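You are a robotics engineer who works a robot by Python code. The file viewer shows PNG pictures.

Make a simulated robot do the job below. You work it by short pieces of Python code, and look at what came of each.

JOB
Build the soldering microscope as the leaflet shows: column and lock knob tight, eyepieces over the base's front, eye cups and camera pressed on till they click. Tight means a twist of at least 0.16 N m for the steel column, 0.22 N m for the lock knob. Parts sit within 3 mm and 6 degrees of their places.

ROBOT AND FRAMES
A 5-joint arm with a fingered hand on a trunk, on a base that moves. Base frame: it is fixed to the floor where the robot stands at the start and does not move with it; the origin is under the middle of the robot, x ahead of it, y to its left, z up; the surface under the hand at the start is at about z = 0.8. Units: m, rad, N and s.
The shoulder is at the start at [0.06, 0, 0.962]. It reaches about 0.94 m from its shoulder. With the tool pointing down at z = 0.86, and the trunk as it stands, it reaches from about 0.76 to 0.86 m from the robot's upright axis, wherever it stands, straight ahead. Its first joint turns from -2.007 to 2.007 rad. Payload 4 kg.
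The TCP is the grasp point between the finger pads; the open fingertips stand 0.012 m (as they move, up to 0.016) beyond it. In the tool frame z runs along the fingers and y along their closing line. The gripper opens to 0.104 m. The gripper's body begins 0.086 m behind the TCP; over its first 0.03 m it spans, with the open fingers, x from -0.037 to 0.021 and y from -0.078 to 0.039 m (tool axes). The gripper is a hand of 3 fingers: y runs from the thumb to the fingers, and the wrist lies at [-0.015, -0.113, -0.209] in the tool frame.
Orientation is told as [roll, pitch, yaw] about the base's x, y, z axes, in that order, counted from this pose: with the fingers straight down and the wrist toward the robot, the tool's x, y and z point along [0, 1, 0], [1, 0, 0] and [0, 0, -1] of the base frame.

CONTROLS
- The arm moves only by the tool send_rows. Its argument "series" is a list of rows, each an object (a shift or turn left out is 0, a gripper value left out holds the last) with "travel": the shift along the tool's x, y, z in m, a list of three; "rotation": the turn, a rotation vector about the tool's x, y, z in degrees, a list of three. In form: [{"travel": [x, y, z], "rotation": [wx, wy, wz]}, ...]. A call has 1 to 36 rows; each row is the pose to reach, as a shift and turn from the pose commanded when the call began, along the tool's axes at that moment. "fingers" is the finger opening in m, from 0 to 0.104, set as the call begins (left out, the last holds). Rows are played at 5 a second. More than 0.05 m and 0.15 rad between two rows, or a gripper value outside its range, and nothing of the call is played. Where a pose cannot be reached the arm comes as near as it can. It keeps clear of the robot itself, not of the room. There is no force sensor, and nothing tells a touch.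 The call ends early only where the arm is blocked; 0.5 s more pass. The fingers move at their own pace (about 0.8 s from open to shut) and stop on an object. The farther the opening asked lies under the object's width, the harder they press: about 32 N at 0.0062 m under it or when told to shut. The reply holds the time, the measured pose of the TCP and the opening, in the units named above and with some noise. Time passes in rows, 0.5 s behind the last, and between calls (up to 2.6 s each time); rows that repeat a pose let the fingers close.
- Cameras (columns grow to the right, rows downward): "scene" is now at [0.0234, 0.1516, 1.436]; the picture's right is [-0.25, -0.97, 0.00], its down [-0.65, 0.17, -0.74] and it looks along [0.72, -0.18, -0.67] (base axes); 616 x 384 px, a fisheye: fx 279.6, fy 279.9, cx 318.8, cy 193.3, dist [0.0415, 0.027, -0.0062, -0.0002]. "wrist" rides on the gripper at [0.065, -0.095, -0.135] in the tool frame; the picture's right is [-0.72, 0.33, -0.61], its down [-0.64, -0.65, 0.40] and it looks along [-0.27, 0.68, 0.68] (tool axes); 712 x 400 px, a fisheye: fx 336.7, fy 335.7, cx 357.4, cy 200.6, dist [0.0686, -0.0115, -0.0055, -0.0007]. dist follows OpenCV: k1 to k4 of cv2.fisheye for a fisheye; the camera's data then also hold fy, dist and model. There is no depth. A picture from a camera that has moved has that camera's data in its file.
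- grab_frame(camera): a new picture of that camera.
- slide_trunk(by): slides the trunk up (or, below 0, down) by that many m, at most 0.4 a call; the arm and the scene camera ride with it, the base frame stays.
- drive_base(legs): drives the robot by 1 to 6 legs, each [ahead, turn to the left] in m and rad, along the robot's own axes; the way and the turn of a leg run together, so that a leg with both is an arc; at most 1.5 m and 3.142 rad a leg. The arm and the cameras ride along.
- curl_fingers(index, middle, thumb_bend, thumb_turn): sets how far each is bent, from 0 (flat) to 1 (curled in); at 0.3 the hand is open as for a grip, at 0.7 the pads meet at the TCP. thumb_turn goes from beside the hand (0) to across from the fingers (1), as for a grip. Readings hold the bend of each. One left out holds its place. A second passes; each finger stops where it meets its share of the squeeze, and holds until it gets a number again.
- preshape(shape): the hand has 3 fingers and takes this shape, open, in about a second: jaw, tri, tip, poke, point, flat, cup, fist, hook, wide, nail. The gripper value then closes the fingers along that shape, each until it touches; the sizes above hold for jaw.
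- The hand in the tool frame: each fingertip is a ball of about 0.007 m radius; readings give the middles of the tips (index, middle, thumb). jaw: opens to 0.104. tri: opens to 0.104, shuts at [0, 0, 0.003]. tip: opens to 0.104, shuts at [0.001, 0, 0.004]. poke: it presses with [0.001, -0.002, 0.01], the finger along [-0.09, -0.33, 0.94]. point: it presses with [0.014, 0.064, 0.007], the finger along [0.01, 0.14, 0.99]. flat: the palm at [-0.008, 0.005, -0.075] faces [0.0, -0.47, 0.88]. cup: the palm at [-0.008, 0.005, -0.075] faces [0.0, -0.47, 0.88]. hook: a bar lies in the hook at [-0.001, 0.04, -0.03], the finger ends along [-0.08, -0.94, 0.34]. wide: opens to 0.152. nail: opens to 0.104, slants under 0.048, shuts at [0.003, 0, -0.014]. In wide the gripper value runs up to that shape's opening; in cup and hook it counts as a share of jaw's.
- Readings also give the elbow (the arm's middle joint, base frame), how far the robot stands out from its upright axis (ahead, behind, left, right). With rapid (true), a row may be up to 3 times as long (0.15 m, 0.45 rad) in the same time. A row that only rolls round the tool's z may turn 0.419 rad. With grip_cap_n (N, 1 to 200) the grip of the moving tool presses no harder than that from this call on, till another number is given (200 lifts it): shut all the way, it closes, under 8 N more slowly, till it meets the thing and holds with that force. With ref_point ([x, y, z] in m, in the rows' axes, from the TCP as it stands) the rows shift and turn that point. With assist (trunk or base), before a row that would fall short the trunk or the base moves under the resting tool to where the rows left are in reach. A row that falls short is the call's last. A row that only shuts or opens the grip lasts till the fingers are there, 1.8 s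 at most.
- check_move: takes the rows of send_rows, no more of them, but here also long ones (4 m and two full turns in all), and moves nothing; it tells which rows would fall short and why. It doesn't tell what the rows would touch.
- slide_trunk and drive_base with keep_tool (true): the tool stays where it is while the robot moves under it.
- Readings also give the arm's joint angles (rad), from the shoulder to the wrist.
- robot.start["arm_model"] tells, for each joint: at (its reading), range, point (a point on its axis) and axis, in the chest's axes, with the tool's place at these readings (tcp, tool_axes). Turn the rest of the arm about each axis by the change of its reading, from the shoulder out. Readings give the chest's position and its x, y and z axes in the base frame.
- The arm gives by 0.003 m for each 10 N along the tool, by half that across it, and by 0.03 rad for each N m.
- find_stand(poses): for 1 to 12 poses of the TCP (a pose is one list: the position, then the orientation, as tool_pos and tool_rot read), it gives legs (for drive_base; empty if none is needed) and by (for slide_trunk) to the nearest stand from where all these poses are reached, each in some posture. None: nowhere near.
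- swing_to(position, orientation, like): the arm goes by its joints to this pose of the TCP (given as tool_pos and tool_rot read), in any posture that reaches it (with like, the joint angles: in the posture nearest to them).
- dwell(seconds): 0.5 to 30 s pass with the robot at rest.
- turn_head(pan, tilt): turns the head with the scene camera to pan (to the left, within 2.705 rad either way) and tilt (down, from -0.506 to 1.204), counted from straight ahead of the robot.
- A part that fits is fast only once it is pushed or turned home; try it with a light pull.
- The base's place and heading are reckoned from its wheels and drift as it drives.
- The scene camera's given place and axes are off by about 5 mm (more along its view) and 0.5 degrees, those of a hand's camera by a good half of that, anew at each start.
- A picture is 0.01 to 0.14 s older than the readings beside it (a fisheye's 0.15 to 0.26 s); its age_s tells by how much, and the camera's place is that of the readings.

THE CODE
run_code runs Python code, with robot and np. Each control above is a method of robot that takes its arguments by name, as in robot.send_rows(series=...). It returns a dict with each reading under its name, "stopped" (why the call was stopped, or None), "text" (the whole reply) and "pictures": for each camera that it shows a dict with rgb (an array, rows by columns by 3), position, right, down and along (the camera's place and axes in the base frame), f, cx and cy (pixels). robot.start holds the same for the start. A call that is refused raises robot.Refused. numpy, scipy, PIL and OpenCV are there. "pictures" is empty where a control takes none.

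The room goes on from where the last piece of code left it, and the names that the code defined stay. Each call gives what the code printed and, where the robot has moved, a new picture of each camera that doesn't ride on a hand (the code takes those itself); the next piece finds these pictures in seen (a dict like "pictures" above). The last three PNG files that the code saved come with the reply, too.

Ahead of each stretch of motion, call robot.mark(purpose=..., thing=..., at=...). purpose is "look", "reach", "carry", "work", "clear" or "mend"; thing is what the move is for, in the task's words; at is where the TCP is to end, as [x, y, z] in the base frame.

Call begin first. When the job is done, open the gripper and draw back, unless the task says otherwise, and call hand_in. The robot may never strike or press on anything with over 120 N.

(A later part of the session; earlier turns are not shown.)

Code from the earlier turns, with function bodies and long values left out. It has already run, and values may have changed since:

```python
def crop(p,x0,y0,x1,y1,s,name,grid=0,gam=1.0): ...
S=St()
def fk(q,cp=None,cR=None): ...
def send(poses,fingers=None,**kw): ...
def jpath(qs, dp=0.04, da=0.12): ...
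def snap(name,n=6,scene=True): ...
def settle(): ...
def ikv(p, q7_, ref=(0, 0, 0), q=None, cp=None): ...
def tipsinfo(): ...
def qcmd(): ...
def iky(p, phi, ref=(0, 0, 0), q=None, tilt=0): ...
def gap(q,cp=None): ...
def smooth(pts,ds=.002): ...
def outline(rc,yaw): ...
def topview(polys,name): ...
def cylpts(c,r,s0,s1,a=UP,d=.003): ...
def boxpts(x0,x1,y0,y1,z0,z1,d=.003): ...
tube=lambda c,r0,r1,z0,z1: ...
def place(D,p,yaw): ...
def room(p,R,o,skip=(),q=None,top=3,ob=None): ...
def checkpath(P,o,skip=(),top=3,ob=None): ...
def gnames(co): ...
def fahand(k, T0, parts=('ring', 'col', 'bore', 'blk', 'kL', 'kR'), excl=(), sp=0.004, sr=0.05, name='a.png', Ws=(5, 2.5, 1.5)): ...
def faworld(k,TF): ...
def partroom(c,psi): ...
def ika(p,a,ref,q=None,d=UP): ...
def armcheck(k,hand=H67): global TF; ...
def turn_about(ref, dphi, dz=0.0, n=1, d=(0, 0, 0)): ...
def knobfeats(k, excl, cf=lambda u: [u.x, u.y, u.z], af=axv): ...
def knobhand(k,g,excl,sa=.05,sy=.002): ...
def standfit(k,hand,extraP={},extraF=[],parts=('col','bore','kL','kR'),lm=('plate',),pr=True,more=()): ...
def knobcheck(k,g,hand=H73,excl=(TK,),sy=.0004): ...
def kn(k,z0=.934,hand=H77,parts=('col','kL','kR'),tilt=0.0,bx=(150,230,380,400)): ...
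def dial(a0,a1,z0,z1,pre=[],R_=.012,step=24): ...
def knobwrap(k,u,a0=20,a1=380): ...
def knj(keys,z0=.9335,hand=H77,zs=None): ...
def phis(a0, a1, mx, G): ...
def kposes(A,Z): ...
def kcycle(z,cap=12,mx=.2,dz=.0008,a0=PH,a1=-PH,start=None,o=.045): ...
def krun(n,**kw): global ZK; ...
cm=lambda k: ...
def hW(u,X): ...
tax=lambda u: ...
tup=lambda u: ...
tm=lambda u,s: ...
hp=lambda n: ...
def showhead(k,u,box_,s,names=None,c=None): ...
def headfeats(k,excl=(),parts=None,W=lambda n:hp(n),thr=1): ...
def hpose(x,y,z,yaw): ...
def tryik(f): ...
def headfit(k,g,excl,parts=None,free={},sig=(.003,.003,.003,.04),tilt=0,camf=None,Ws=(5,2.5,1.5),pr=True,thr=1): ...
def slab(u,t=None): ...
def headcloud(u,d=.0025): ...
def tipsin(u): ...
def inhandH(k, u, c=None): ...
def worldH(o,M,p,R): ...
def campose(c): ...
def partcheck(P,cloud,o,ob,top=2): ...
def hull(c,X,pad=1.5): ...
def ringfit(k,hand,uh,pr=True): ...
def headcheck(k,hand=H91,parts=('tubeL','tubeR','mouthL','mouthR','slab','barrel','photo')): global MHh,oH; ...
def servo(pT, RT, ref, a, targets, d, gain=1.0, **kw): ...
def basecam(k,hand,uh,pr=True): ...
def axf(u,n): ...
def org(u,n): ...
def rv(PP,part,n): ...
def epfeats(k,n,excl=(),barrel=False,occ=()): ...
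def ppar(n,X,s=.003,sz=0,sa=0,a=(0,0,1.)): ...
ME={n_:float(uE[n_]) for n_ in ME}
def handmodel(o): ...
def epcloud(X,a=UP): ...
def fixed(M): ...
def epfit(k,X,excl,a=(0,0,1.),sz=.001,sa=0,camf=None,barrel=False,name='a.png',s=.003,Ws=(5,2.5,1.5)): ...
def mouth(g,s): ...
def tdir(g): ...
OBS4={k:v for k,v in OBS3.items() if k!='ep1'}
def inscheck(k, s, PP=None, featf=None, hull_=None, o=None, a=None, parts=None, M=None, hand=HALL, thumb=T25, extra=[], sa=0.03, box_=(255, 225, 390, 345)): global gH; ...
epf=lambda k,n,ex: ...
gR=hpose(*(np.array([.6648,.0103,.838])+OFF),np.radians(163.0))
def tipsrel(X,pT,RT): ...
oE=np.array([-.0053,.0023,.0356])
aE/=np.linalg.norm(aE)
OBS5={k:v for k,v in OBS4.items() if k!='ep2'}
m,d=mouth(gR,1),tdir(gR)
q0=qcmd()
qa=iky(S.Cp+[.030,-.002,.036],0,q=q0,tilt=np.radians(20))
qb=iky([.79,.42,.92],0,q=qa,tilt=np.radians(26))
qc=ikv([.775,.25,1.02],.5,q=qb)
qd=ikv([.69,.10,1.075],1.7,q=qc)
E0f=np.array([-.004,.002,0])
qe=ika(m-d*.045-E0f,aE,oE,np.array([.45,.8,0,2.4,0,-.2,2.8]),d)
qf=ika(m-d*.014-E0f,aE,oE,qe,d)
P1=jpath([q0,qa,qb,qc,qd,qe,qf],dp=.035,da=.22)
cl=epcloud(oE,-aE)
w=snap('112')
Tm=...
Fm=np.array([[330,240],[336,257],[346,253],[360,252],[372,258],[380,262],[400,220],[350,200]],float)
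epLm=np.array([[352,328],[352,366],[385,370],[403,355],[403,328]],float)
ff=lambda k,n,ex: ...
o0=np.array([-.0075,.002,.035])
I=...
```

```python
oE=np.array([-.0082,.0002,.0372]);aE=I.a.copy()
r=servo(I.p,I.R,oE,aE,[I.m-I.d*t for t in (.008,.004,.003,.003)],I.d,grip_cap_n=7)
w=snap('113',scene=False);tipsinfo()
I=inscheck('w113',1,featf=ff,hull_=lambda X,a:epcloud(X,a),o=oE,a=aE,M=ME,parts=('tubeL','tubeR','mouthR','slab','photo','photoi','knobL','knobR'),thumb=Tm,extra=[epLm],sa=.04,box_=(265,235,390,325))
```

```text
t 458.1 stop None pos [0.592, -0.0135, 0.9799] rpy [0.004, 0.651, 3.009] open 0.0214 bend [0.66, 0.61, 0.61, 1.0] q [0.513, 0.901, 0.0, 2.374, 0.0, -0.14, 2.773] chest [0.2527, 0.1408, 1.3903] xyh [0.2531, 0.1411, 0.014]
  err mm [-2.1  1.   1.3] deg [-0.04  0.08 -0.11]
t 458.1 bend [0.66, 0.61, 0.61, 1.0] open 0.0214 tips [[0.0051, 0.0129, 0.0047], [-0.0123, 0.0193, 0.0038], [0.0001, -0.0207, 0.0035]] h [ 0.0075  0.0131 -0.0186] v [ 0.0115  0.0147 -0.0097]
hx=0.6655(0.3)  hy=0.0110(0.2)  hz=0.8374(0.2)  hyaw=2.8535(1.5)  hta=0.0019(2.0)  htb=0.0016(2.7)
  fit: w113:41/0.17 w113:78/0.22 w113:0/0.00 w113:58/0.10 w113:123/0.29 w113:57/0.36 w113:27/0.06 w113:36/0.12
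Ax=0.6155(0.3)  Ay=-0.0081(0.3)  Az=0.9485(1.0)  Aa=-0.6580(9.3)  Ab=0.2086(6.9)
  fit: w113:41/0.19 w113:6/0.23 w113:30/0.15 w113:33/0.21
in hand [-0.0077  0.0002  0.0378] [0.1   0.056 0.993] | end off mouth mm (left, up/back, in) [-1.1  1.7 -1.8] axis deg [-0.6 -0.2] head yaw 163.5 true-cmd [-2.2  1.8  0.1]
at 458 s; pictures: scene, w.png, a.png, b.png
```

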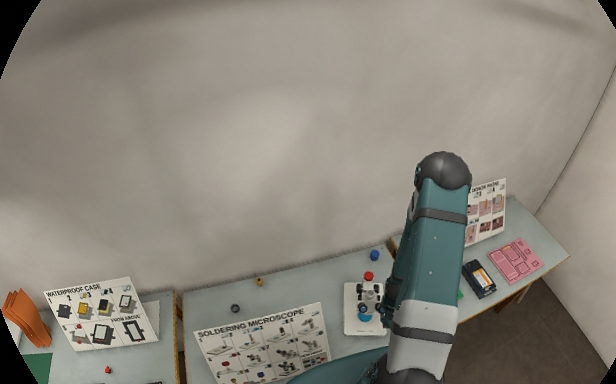

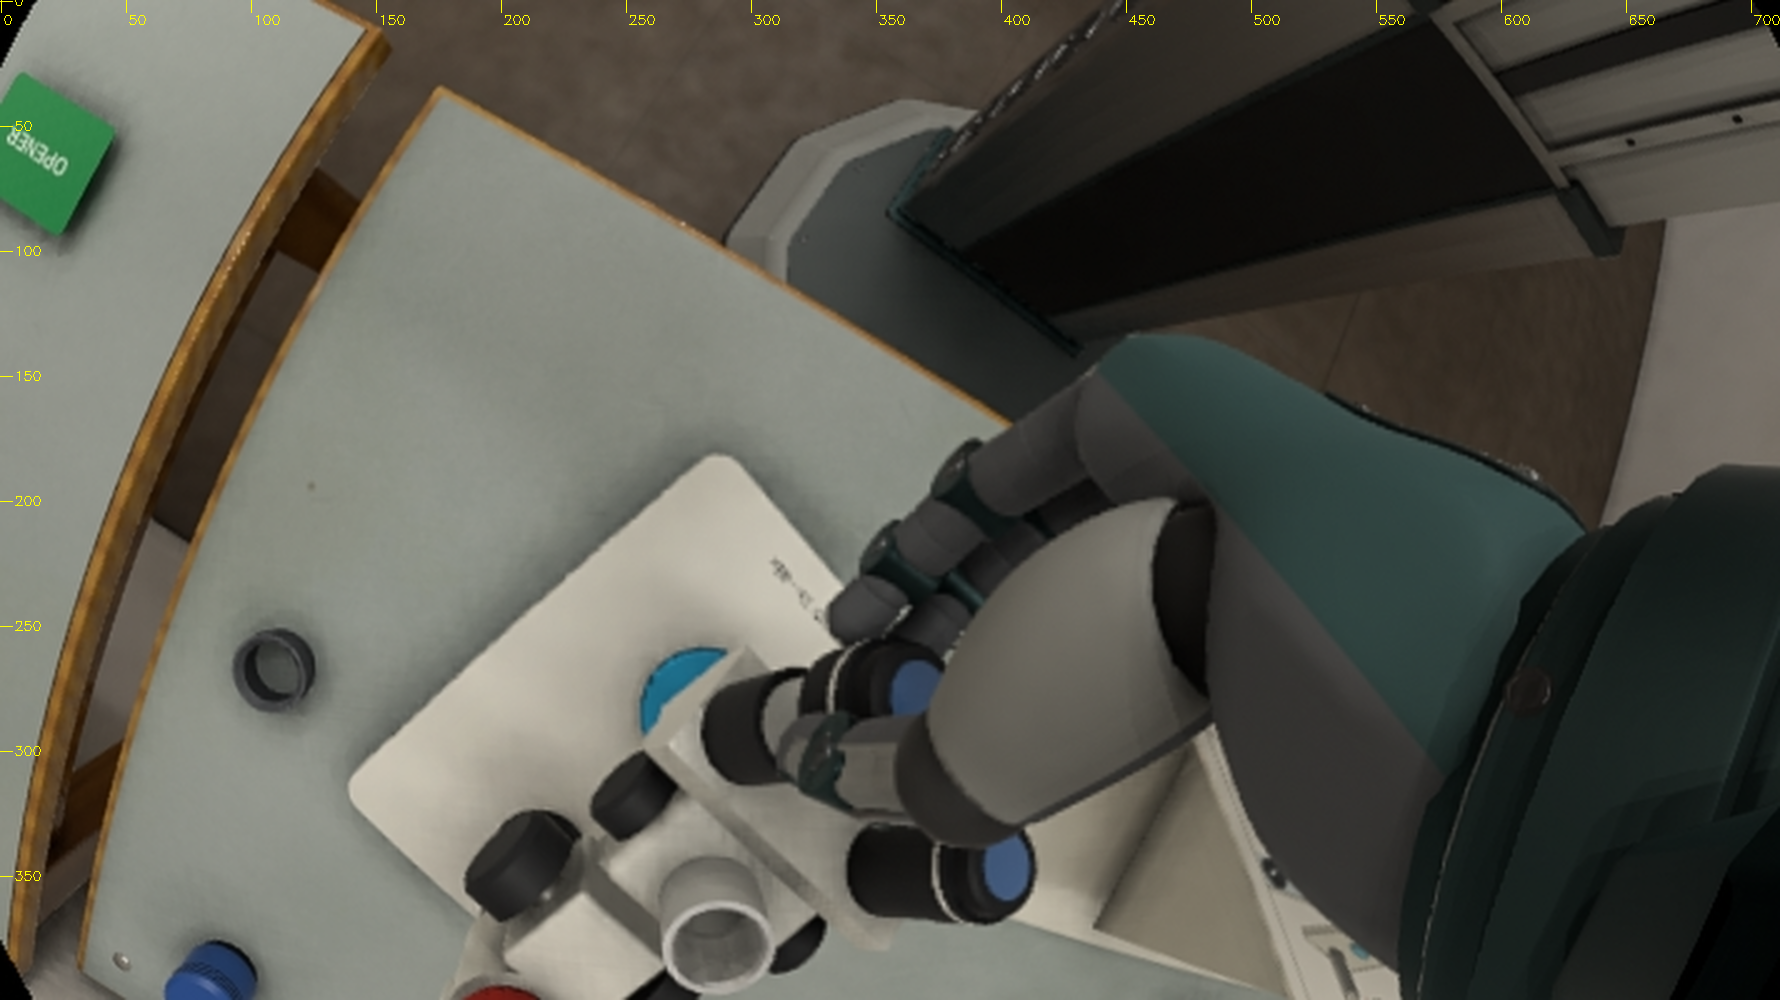

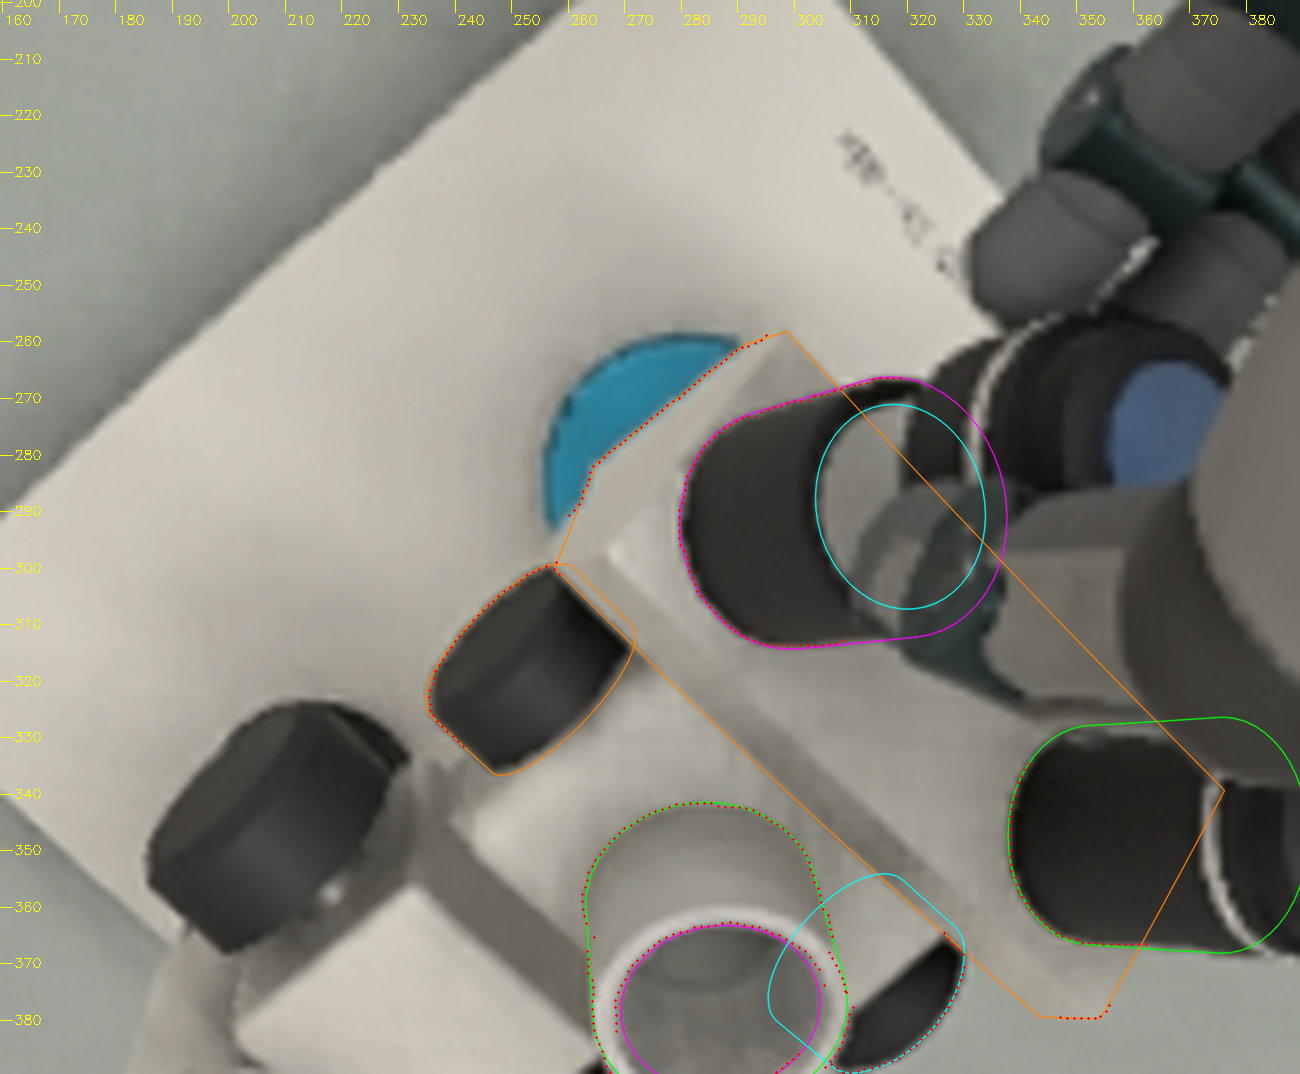

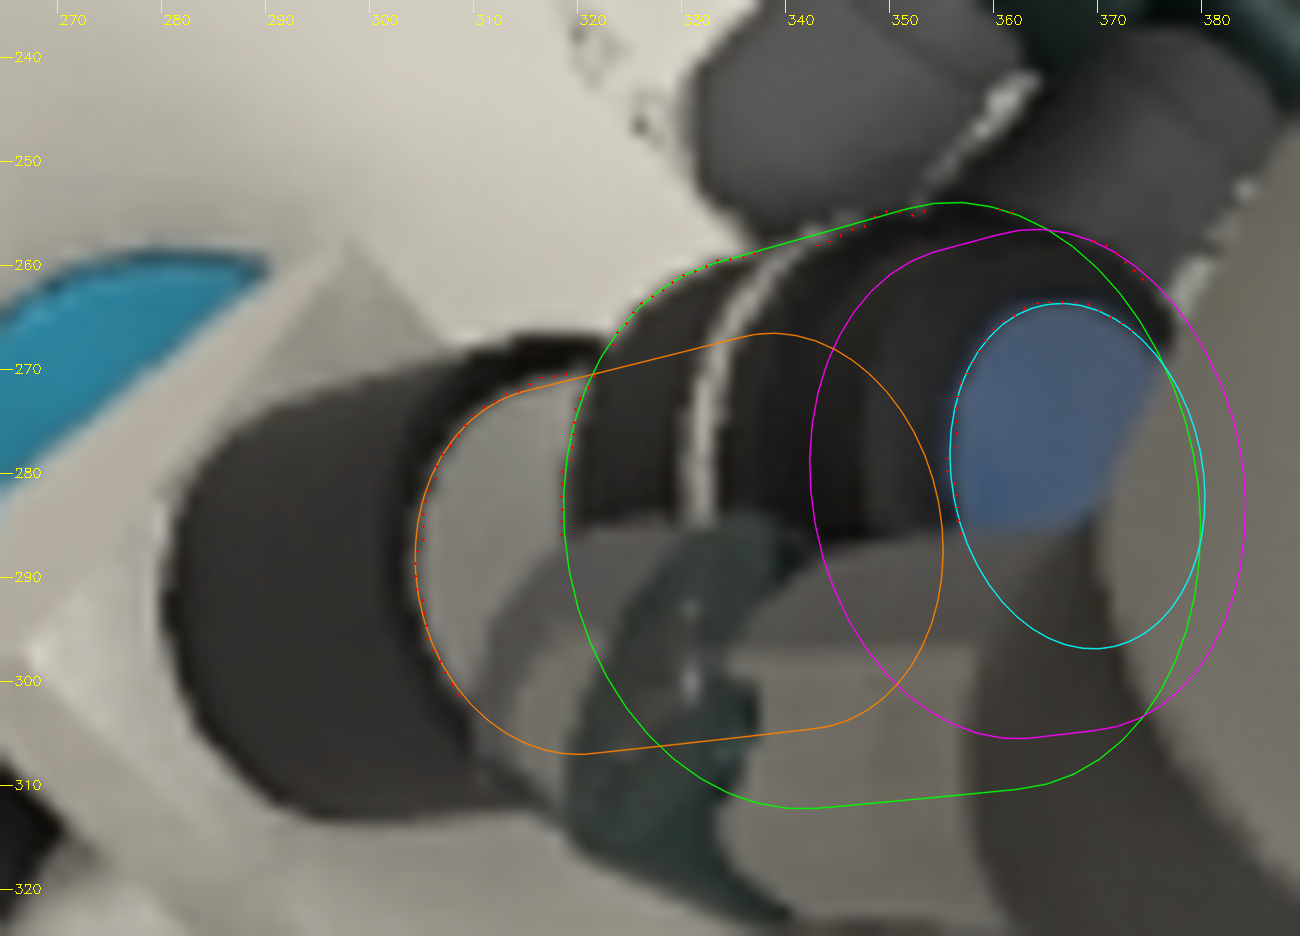

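```python
settle();w=snap('114',scene=False);tipsinfo();print(((S.p-S.Cp)*1e3).round(1))
oE,aE=I.o.copy(),I.a.copy()
I=inscheck('w114',1,featf=ff,hull_=lambda X,a:epcloud(X,a),o=oE,a=aE,M=ME,parts=('tubeL','tubeR','mouthR','slab','photo','photoi','knobL','knobR'),thumb=Tm,extra=[epLm],sa=.04,box_=(265,235,390,325))
```

```text
t 458.6 bend [0.66, 0.61, 0.61, 1.0] open 0.0214 tips [[0.0059, 0.013, 0.004], [-0.0123, 0.0193, 0.0038], [0.0001, -0.0207, 0.0035]] h [ 0.008   0.0131 -0.0186] v [ 0.011   0.0147 -0.0097]
[-2.1  1.1  1.4]
hx=0.6655(0.3)  hy=0.0110(0.2)  hz=0.8375(0.2)  hyaw=2.8526(1.5)  hta=0.0010(2.0)  htb=0.0013(2.6)
  fit: w114:42/0.17 w114:77/0.18 w114:0/0.00 w114:56/0.17 w114:123/0.33 w114:65/0.28 w114:28/0.11 w114:36/0.17
Ax=0.6157(0.3)  Ay=-0.0076(0.3)  Az=0.9481(1.1)  Aa=-0.6610(9.7)  Ab=0.2011(6.8)
  fit: w114:38/0.21 w114:6/0.18 w114:30/0.21 w114:32/0.21
in hand [-0.0083  0.0004  0.0383] [0.093 0.055 0.994] | end off mouth mm (left, up/back, in) [-0.7  1.5 -1.3] axis deg [-0.2 -0.2] head yaw 163.4 true-cmd [-2.2  1.7  0.2]
at 459 s; pictures: scene, w.png, a.png, b.png
```

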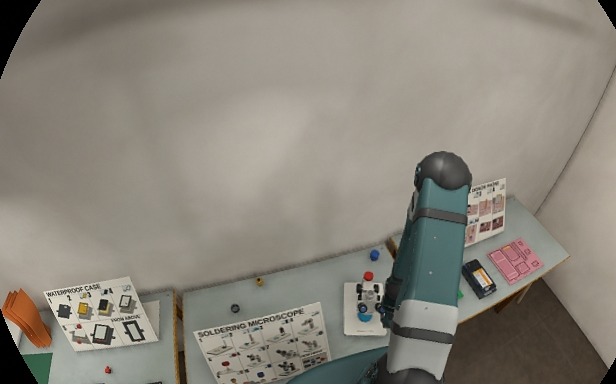

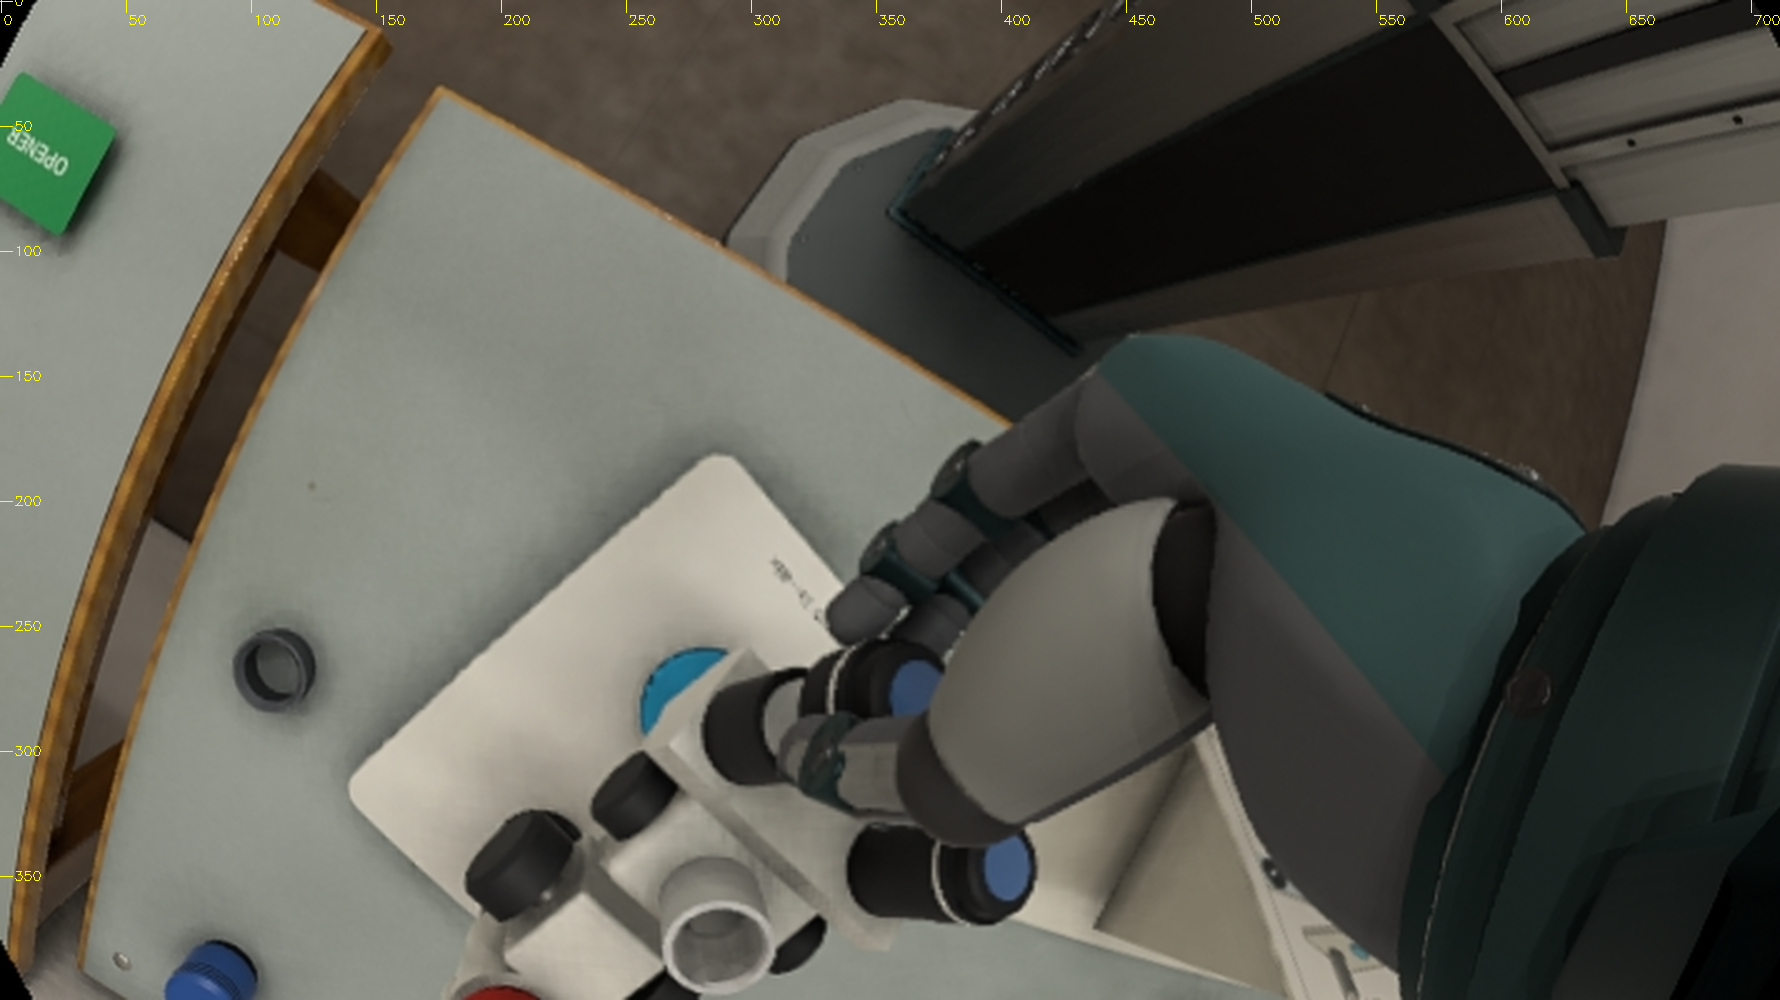

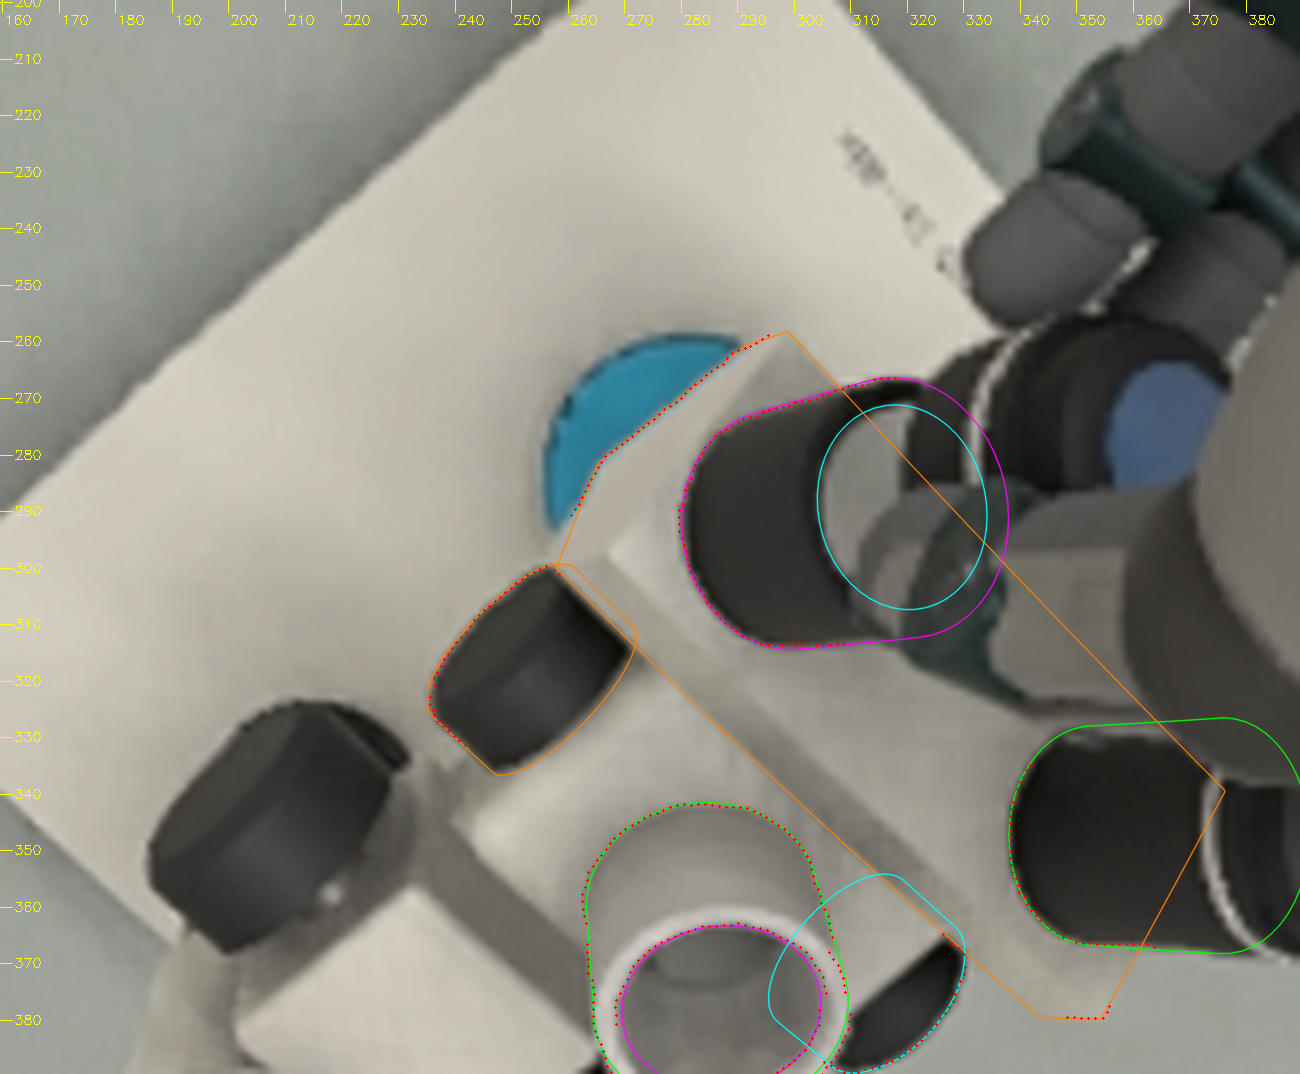

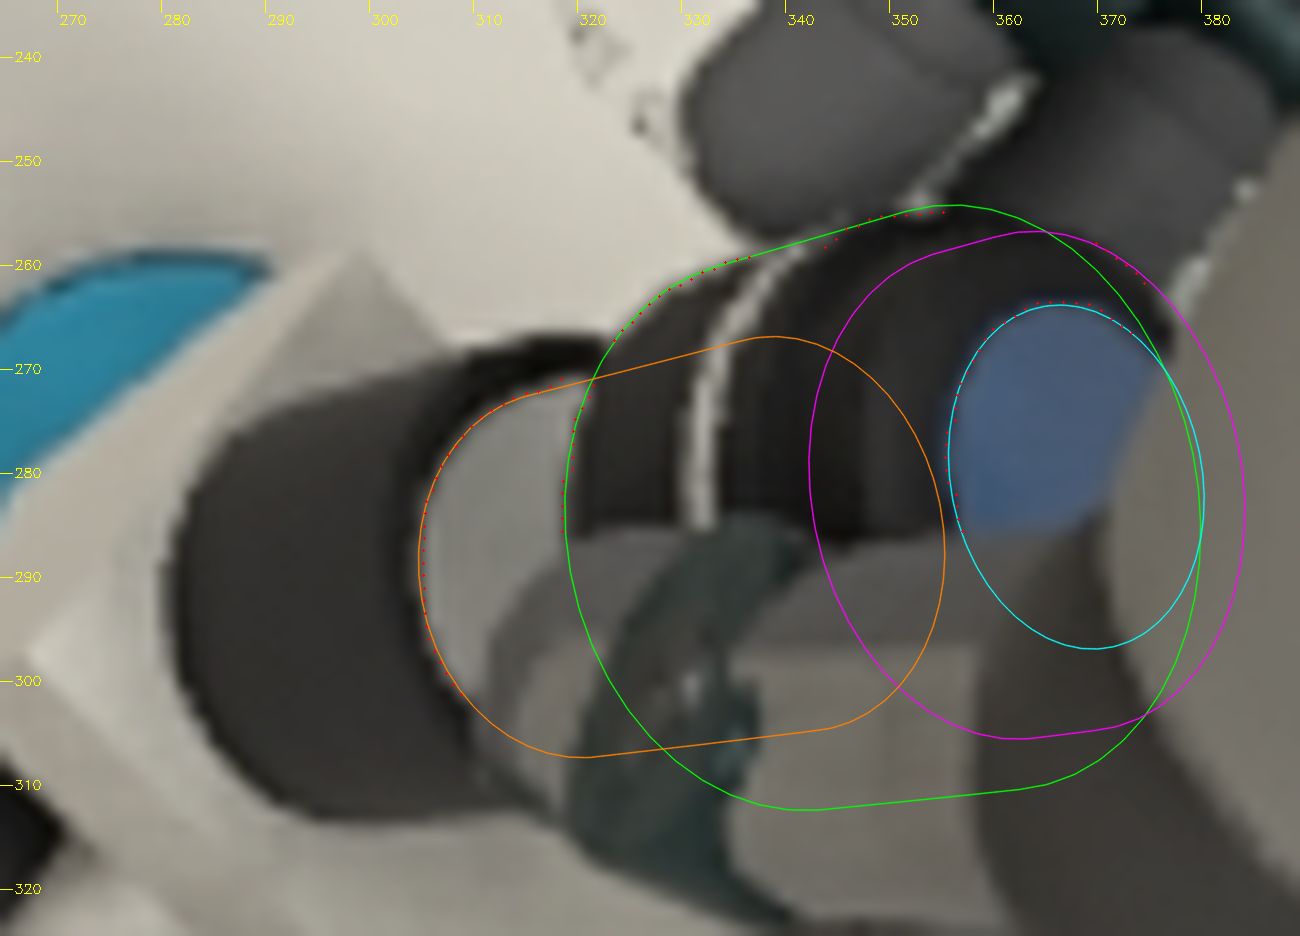

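```python
oE=np.array([-.0079,.0,.0375]);aE=I.a.copy()
r=servo(I.p,I.R,oE,aE,[I.m+I.d*t for t in (-.0018,.001,.004,.007,.010)],I.d)
w=snap('115',scene=False);tipsinfo()
ff2=lambda k,n,ex:epfeats(k,n,list(ex)+[Fm],False)
I=inscheck('w115',1,featf=ff2,hull_=lambda X,a:epcloud(X,a),o=oE,a=aE,M=ME,parts=('tubeL','tubeR','slab','photo','photoi','knobL','knobR'),thumb=Tm,extra=[epLm+[15,3]],sa=.03,box_=(265,235,390,325))
```

```text
t 460.1 stop None pos [0.598, -0.0124, 0.9684] rpy [0.003, 0.651, 3.018] open 0.0214 bend [0.66, 0.61, 0.6, 1.0] q [0.504, 0.937, 0.0, 2.344, 0.0, -0.145, 2.773] chest [0.2527, 0.1411, 1.3903] xyh [0.2531, 0.1411, 0.014]
  err mm [-1.5  2.6  0.9] deg [ 0.12  0.27 -0.03]
t 460.1 bend [0.66, 0.61, 0.6, 1.0] open 0.0214 tips [[0.0059, 0.013, 0.004], [-0.0114, 0.0189, 0.0041], [0.0001, -0.0207, 0.0035]] h [ 0.008   0.0126 -0.0186] v [ 0.011   0.0147 -0.0097]
hx=0.6653(0.3)  hy=0.0110(0.2)  hz=0.8371(0.2)  hyaw=2.8557(1.3)  hta=-0.0008(1.9)  htb=-0.0003(2.6)
  fit: w115:45/0.18 w115:72/0.20 w115:58/0.09 w115:108/0.25 w115:59/0.24 w115:28/0.14 w115:38/0.12
Ax=0.6203(0.3)  Ay=-0.0080(0.3)  Az=0.9382(1.1)  Aa=-0.6648(13.4)  Ab=0.1896(10.0)
  fit: w115:36/0.21 w115:7/0.11 w115:31/0.13
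in hand [-0.0081 -0.0001  0.0378] [0.088 0.055 0.995] | end off mouth mm (left, up/back, in) [0.2 0.  9.1] axis deg [ 0.3 -0.3] head yaw 163.6 true-cmd [-3.2  2.   0.6]
at 460 s; pictures: scene, w.png, a.png, b.png
```

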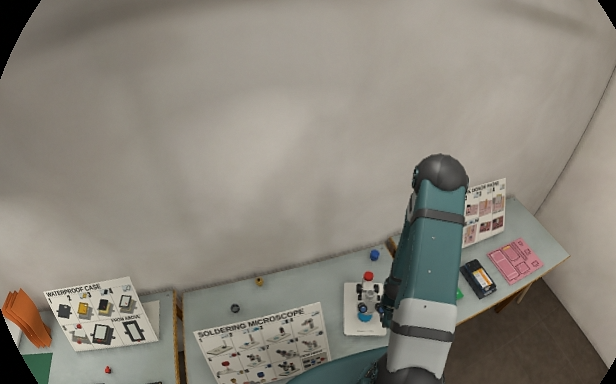

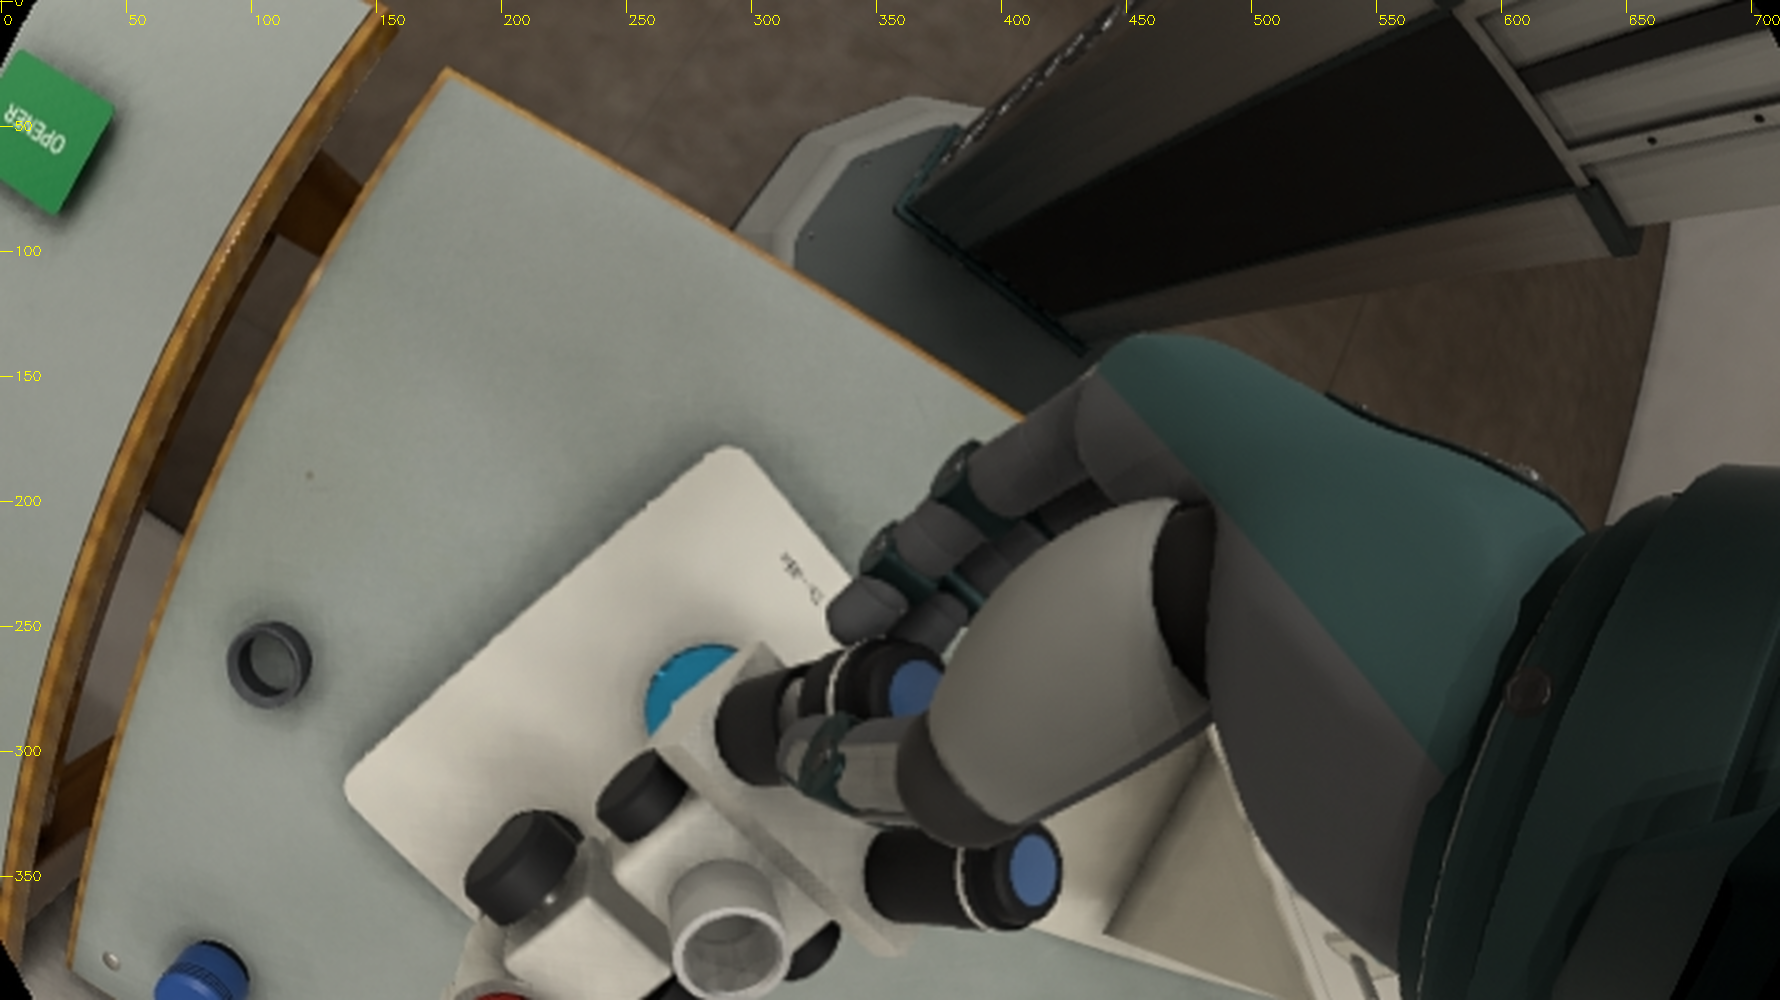

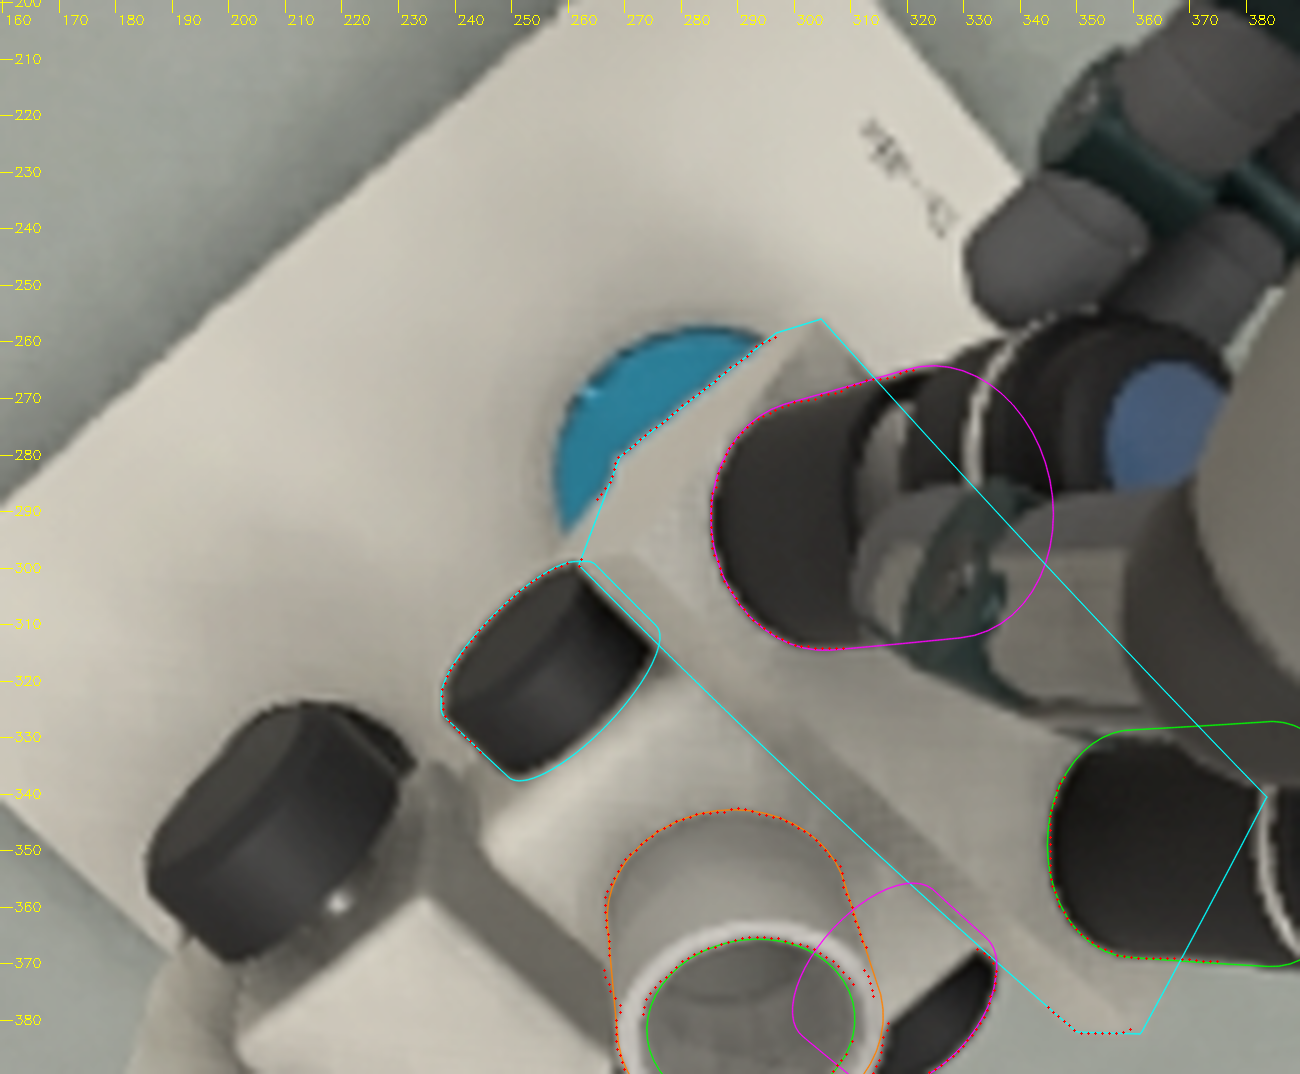

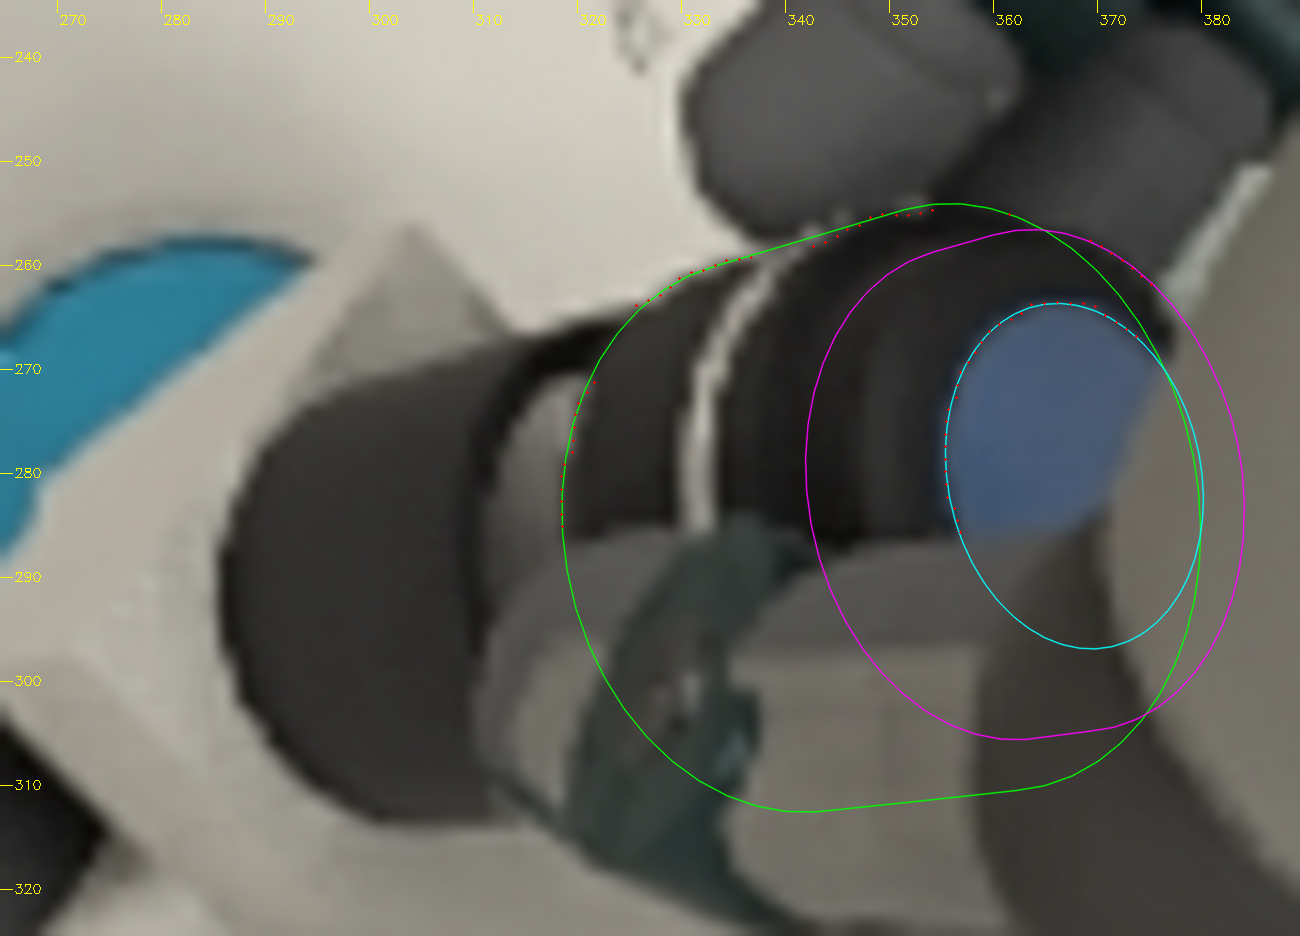

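```python
oE=I.o.copy()
r=servo(I.p,I.R,oE,aE,[I.m+I.d*t for t in (.014,.019,.0225,.0245)],I.d)
w=snap('116',scene=False);tipsinfo()
I=inscheck('w116',1,featf=ff2,hull_=lambda X,a:epcloud(X,a),o=oE,a=aE,M=ME,parts=('tubeL','tubeR','slab','photo','photoi','knobL','knobR'),thumb=Tm,extra=[epLm+[25,5]],sa=.02,box_=(265,235,390,325))
```

```text
t 461.4 stop None pos [0.6051, -0.0171, 0.9555] rpy [0.007, 0.659, 3.021] open 0.0221 bend [0.67, 0.62, 0.6, 1.0] q [0.503, 0.981, 0.0, 2.302, 0.0, -0.154, 2.775] chest [0.2523, 0.1409, 1.3903] xyh [0.2531, 0.1411, 0.014]
  err mm [-2.7  0.6  0.7] deg [ 0.02  0.1  -0.07]
t 461.4 bend [0.67, 0.62, 0.6, 1.0] open 0.0221 tips [[0.0058, 0.0123, 0.0029], [-0.0108, 0.0176, 0.003], [0.0009, -0.02, 0.0026]] h [ 0.0081  0.0122 -0.0175] v [ 0.0097  0.013  -0.01  ]
hx=0.6656(0.3)  hy=0.0111(0.2)  hz=0.8375(0.2)  hyaw=2.8562(1.3)  hta=0.0033(1.8)  htb=0.0017(2.6)
  fit: w116:45/0.20 w116:52/0.12 w116:59/0.16 w116:101/0.25 w116:52/0.28 w116:27/0.09 w116:41/0.09
Ax=0.6273(0.3)  Ay=-0.0098(0.6)  Az=0.9264(1.7)  Aa=-0.6722(13.7)  Ab=0.1913(10.8)
  fit: w116:22/0.16 w116:1/0.06 w116:28/0.15
in hand [-0.0094  0.0005  0.0368] [0.088 0.056 0.995] | end off mouth mm (left, up/back, in) [ 0.8 -1.5 23. ] axis deg [0.3 0.1] head yaw 163.6 true-cmd [-3.7  1.5  1. ]
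at 461 s; pictures: scene, w.png, a.png, b.png
```

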